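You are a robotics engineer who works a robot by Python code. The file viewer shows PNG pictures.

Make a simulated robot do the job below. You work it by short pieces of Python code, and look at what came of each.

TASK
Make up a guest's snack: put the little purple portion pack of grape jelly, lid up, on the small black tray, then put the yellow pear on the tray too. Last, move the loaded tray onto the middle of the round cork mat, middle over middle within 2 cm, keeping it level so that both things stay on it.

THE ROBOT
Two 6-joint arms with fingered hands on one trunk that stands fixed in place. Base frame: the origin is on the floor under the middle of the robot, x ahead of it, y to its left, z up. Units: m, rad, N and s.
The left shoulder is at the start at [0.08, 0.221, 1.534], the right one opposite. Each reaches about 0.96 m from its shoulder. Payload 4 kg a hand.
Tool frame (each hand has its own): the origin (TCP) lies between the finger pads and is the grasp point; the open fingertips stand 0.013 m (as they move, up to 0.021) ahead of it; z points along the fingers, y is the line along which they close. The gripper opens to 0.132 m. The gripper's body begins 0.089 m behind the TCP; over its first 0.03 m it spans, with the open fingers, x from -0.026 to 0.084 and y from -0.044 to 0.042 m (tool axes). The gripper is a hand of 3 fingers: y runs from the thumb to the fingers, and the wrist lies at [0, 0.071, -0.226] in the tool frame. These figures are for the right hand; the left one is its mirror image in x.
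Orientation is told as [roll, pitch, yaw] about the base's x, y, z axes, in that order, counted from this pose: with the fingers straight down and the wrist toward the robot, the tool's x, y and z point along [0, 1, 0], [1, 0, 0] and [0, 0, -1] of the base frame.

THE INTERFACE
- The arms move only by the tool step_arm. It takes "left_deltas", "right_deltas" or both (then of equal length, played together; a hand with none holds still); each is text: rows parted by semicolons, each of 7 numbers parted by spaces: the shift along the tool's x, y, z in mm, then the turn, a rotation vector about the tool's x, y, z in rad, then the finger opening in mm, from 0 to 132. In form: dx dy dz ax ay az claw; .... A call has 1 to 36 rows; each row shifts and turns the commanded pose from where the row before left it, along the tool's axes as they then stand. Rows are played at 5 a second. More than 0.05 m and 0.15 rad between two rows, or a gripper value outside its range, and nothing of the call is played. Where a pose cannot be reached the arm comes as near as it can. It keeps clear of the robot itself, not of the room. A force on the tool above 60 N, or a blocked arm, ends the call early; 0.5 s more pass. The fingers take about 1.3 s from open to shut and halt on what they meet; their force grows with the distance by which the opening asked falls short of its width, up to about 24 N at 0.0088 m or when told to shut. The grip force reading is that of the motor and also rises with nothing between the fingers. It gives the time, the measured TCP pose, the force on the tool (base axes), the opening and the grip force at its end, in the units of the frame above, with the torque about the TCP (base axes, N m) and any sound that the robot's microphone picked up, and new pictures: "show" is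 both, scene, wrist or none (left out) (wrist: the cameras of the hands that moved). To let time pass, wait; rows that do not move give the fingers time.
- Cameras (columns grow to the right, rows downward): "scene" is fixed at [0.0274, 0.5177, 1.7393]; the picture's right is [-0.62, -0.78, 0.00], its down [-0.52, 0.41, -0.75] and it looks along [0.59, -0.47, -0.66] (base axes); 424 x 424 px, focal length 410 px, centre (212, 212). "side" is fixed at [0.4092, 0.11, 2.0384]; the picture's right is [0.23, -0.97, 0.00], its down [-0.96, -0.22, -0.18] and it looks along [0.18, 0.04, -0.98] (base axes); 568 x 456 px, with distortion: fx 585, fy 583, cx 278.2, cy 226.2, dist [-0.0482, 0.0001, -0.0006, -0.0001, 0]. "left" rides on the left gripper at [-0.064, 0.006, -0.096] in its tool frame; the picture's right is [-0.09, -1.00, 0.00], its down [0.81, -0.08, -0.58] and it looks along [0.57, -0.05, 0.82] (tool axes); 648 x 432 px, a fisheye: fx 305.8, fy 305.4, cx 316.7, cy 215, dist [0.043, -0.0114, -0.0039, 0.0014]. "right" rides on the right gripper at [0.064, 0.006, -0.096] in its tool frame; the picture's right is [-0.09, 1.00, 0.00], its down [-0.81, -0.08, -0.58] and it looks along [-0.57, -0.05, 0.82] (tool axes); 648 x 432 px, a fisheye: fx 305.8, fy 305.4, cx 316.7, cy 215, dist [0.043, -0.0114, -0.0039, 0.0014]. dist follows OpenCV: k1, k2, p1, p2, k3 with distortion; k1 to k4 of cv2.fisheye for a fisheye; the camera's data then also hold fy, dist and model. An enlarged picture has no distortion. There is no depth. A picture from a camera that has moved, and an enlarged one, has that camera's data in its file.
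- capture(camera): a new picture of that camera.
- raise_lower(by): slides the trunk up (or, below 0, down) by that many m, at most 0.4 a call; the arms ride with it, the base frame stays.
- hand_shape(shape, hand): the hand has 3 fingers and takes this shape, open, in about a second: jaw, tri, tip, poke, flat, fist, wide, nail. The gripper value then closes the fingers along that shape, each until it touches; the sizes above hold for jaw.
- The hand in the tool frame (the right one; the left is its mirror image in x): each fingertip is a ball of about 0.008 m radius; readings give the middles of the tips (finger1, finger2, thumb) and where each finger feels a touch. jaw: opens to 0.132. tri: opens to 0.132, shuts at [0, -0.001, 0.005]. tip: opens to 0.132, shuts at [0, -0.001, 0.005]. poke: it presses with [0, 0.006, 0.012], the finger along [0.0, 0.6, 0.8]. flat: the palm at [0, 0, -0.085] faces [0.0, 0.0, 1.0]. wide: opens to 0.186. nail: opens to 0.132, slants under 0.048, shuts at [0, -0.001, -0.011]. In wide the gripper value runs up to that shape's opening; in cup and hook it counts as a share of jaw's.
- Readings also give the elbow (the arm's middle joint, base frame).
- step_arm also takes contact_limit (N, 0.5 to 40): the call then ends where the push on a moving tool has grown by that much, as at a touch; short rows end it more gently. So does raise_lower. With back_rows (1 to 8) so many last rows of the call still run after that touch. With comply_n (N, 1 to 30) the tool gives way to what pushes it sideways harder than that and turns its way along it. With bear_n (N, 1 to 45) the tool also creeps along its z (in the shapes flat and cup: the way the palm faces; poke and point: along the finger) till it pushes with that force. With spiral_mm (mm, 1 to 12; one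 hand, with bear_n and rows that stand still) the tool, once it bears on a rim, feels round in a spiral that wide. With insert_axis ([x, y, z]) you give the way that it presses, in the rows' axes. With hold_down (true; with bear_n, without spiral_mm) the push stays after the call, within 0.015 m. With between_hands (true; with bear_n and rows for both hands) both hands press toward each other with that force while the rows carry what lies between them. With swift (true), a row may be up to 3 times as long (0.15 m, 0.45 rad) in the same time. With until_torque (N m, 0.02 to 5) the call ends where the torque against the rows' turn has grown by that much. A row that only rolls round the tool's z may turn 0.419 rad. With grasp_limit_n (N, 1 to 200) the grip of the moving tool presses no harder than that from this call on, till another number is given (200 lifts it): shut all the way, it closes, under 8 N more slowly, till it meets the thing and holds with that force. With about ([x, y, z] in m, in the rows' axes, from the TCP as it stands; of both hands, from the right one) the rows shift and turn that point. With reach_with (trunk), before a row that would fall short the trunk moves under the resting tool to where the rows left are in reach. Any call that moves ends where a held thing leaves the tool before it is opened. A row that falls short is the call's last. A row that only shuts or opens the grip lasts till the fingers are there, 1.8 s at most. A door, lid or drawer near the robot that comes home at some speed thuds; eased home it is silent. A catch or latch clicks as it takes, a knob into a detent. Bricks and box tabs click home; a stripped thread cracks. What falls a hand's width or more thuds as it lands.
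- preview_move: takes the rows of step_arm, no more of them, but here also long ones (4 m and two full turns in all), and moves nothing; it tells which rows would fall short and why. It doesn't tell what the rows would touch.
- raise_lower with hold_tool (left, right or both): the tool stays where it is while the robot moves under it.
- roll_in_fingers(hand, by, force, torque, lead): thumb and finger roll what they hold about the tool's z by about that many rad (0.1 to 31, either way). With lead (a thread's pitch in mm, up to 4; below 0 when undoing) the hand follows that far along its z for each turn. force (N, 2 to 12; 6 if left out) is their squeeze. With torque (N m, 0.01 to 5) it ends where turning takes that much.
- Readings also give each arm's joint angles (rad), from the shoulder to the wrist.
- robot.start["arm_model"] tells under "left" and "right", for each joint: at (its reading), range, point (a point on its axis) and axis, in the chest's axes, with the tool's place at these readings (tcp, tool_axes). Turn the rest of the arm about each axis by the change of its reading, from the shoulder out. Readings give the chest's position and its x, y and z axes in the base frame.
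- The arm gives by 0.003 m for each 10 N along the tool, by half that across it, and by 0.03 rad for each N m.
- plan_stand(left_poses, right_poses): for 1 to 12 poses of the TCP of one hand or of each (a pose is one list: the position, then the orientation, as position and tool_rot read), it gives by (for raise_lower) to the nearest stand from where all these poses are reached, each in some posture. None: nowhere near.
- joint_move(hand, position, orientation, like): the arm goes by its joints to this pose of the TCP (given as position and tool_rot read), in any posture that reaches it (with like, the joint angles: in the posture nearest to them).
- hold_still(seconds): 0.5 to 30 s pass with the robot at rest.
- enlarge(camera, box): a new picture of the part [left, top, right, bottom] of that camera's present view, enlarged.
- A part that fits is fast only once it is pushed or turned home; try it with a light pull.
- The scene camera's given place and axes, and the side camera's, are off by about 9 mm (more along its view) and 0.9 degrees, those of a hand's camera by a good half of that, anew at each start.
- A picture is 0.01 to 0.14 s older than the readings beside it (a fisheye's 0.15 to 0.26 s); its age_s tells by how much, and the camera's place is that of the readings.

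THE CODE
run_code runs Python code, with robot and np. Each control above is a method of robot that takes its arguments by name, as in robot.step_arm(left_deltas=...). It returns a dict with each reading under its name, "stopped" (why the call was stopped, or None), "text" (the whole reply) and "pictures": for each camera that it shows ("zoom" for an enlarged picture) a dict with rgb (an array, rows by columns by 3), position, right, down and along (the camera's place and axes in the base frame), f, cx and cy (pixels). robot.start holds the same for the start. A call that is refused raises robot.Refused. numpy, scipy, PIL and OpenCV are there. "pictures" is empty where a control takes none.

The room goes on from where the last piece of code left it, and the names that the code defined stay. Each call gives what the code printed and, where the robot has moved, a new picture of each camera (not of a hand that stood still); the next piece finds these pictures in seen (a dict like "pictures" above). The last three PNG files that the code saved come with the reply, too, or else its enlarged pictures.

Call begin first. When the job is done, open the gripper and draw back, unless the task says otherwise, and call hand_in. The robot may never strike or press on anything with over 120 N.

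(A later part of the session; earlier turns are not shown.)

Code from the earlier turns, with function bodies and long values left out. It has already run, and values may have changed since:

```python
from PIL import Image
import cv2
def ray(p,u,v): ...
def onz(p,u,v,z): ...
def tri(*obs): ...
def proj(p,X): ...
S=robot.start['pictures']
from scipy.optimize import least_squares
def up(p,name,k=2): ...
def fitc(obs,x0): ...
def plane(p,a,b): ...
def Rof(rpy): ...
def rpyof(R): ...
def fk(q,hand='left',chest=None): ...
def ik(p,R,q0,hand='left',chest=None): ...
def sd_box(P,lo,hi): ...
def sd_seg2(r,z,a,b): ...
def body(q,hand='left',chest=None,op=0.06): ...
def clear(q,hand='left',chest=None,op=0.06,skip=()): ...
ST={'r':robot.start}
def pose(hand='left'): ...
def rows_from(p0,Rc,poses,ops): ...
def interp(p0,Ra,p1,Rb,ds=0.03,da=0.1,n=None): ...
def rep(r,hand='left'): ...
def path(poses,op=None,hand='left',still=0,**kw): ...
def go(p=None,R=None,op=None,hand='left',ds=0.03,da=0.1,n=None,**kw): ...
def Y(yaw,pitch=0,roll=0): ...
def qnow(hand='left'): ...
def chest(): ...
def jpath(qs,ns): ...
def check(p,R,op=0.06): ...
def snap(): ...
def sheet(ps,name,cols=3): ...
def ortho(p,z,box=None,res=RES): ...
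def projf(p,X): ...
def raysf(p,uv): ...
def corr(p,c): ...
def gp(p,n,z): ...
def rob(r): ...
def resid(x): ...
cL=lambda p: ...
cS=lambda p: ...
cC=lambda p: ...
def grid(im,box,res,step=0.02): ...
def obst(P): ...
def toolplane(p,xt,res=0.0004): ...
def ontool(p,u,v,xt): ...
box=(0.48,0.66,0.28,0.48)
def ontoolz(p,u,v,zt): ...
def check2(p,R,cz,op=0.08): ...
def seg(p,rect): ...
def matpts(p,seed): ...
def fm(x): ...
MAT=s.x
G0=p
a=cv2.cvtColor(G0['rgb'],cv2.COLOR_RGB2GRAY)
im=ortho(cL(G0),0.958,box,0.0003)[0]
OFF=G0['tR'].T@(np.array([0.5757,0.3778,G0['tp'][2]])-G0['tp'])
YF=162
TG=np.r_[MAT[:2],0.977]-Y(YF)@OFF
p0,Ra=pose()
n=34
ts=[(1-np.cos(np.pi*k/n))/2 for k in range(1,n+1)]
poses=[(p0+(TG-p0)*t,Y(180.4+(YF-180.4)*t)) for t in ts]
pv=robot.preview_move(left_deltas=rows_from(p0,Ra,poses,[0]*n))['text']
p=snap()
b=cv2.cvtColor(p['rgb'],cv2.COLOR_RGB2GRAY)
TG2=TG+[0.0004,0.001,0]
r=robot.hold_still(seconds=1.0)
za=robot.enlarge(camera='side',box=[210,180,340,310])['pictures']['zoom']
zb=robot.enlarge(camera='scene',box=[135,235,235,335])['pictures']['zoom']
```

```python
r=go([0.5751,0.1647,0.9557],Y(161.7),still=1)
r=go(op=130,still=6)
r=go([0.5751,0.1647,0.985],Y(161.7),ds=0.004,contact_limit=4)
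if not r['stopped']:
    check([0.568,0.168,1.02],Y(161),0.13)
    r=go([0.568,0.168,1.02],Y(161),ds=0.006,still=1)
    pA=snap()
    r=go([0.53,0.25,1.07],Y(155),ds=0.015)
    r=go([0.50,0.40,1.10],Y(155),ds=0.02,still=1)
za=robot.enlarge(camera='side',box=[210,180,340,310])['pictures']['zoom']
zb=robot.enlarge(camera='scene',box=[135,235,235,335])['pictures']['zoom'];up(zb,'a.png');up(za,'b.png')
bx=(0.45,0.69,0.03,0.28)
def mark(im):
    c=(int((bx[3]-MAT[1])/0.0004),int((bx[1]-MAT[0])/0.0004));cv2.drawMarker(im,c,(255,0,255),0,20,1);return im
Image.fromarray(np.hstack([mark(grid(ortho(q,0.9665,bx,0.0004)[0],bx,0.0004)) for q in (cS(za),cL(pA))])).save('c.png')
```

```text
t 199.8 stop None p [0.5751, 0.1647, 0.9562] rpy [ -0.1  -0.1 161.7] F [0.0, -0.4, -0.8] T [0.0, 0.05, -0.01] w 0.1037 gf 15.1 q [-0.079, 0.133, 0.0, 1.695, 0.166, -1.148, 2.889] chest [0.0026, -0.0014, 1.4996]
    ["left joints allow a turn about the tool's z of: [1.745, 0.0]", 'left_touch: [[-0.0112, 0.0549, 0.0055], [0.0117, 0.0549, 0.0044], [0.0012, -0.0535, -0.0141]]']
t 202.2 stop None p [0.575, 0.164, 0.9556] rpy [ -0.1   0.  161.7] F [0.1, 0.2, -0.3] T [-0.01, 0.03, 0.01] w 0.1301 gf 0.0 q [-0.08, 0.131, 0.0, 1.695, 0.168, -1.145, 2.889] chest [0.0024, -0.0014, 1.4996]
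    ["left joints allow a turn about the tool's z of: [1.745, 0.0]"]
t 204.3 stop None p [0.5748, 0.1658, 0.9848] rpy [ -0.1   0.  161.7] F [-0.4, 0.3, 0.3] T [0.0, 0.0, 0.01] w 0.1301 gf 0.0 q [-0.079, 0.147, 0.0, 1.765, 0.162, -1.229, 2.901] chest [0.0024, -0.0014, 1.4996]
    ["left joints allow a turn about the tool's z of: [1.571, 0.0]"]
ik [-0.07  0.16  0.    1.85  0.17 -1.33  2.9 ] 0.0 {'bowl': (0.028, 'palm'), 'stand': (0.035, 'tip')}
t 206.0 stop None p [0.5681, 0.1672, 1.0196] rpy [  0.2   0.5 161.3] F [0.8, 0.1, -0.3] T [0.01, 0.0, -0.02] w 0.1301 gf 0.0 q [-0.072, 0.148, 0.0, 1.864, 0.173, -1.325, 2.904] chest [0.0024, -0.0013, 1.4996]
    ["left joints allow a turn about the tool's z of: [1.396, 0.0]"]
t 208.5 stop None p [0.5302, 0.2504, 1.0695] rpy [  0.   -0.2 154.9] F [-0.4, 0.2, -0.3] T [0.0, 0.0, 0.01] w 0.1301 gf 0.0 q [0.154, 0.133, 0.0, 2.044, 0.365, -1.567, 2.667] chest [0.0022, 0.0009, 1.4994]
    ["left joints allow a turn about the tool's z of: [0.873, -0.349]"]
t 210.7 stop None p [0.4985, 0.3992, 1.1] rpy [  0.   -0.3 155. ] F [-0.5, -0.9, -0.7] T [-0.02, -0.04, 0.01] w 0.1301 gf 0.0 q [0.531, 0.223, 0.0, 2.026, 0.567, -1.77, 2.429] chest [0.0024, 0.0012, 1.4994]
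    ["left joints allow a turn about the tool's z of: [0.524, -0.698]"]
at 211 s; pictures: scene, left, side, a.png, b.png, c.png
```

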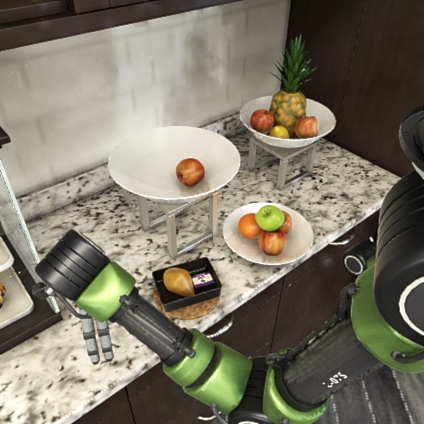

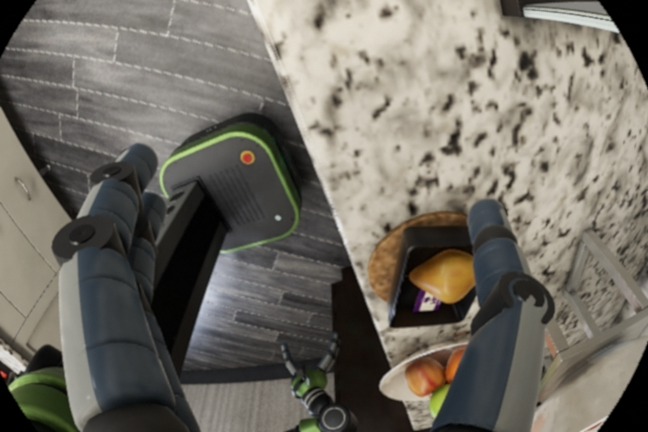

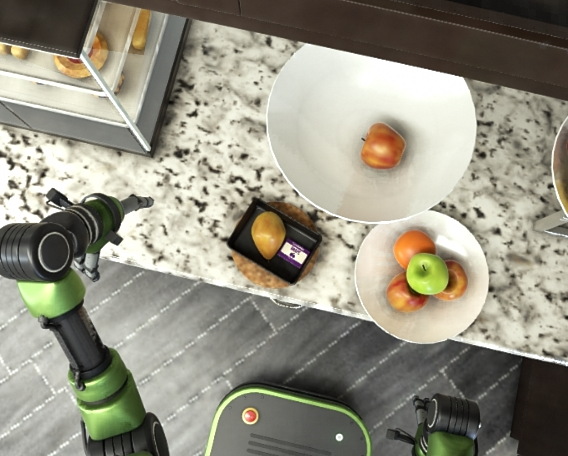

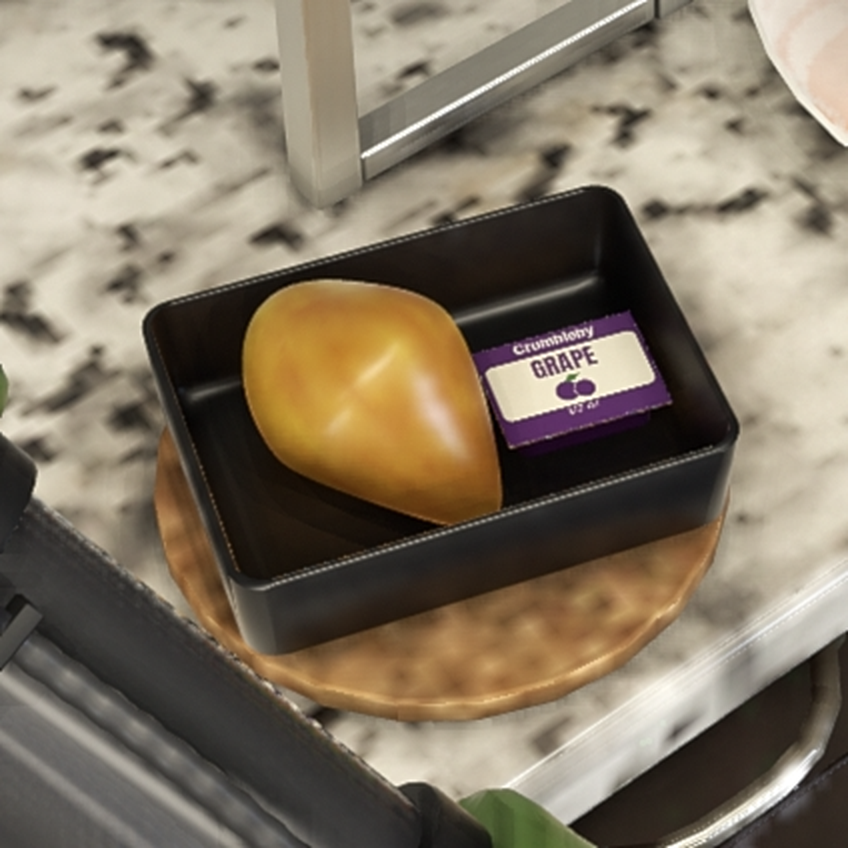

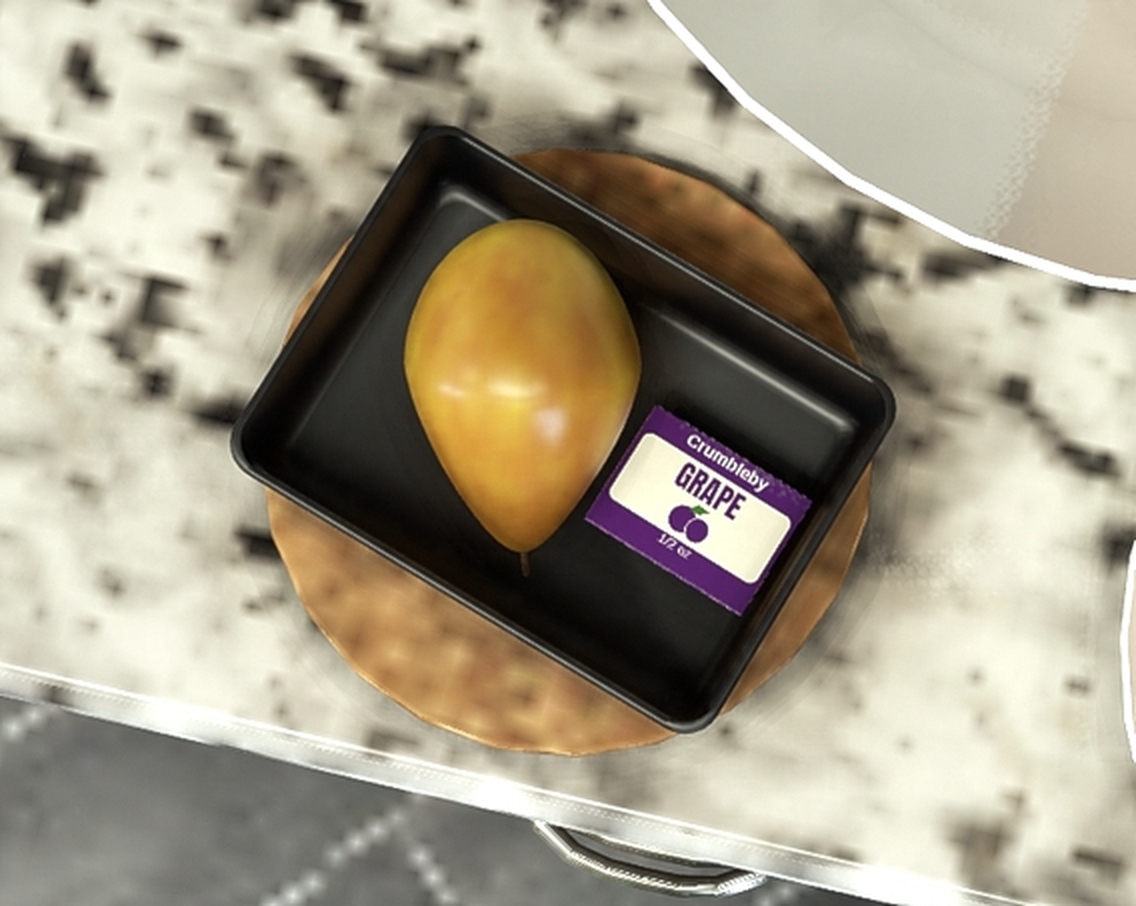

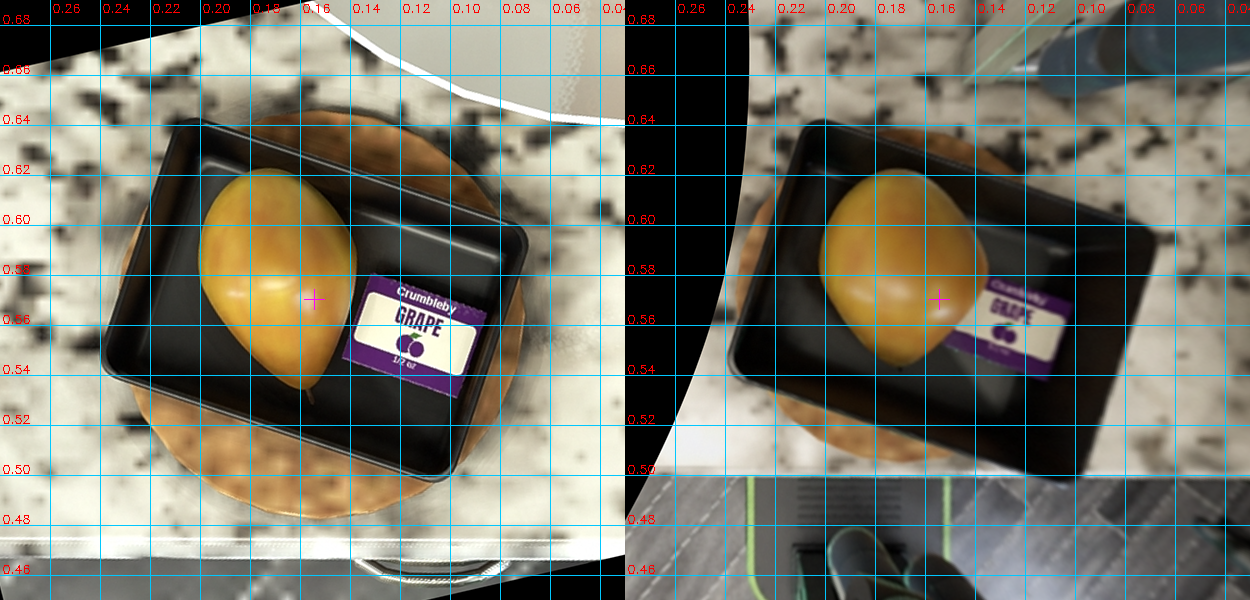

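```python
r=robot.hold_still(seconds=3);ST['r']=r
zc=robot.enlarge(camera='side',box=[210,180,340,310])['pictures']['zoom']
print('change in 3 s',np.abs(cv2.GaussianBlur(zc['rgb'],(0,0),2).astype(int)-cv2.GaussianBlur(za['rgb'],(0,0),2)).max())
q=cS(zc)
T=np.array([onz(q,u/2,v/2,0.9665) for u,v in [(436,126),(894,402),(700,731),(232,452)]]).mean(0)
ob=[(572,148),(700,178),(810,272),(862,550),(795,657),(570,757),(420,718),(268,510),(300,305)]
s=least_squares(lambda x:[np.linalg.norm(onz(q,u/2,v/2,0.9285)[:2]-x[:2])-x[2] for u,v in ob],[0.57,0.154,0.085])
print('tray',T,'mat',s.x,'offset mm',1000*np.linalg.norm(T[:2]-s.x[:2]))
now=robot.capture(camera='side')['pictures']['side'];now2=robot.capture(camera='scene')['pictures']['scene']
g=lambda p:cv2.cvtColor(p['rgb'],cv2.COLOR_RGB2GRAY)
Image.fromarray(np.dstack([g(S['side']),g(now),g(now)])).resize((1136,912)).save('a.png')
Image.fromarray(np.dstack([g(S['scene']),g(now2),g(now2)])).resize((848,848)).save('b.png')
```

```text
change in 3 s 6
tray [0.5699 0.1538 0.9665] mat [0.5694 0.1529 0.0846] offset mm 0.996621599058764
at 214 s; pictures: scene, side, a.png, b.png
```

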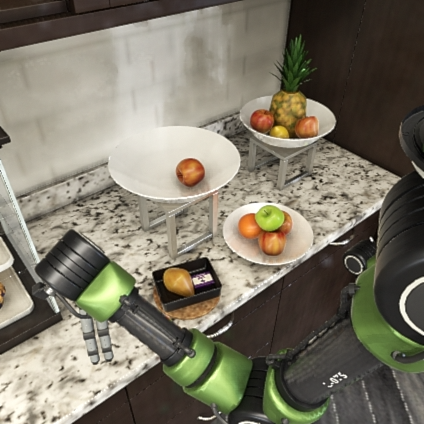

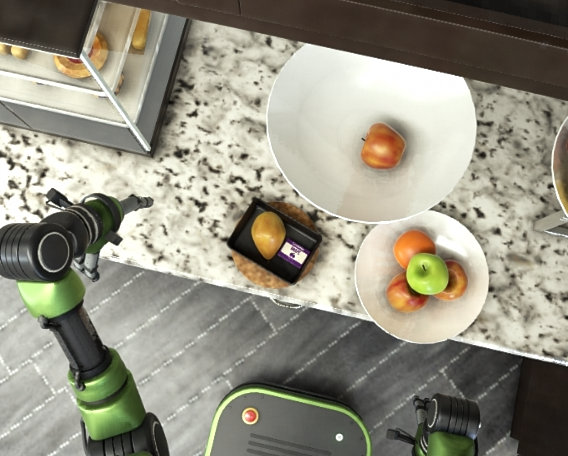

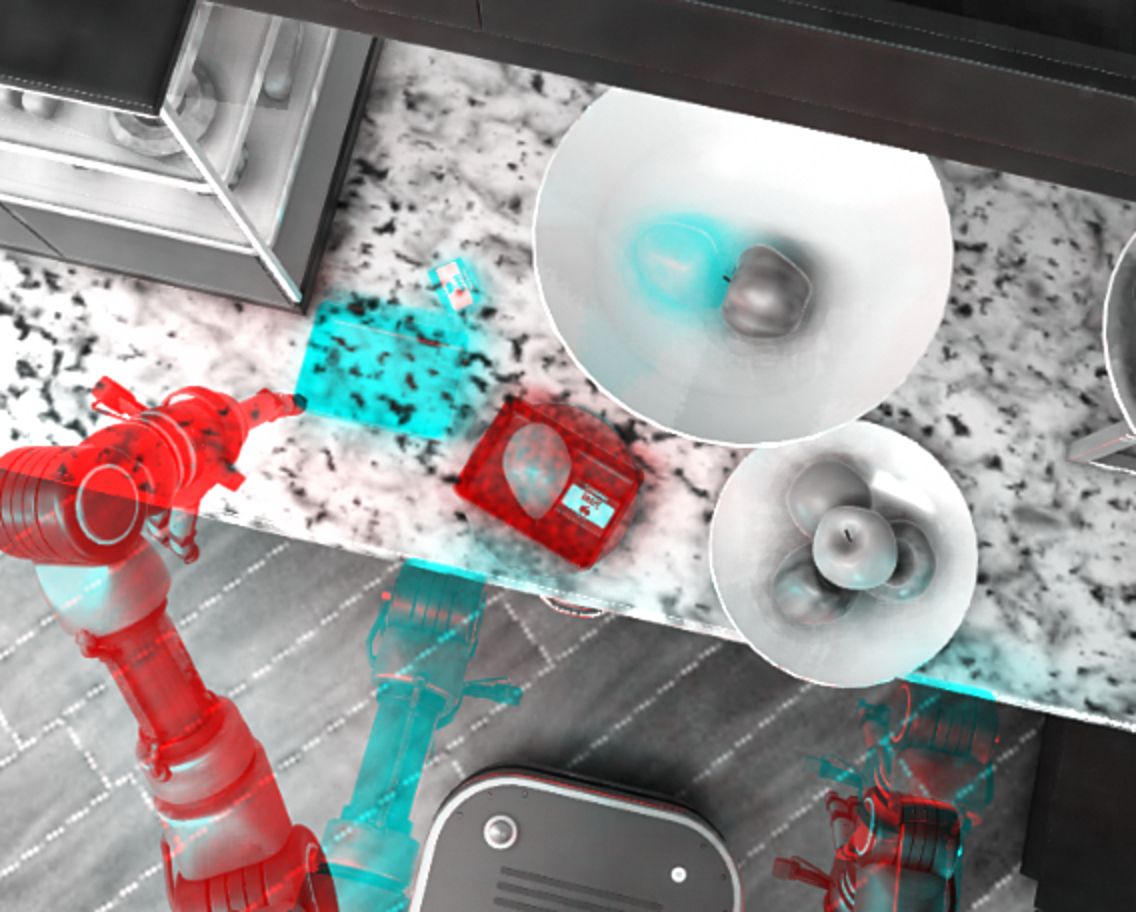

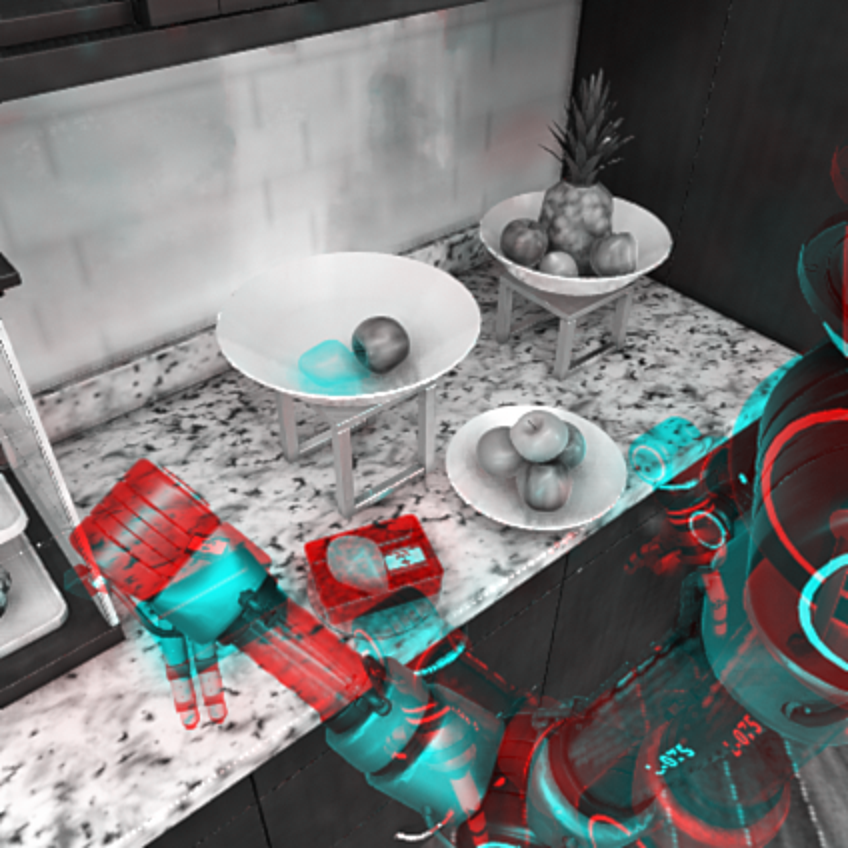

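Request:
hand_in()

```text
Handed in.
```

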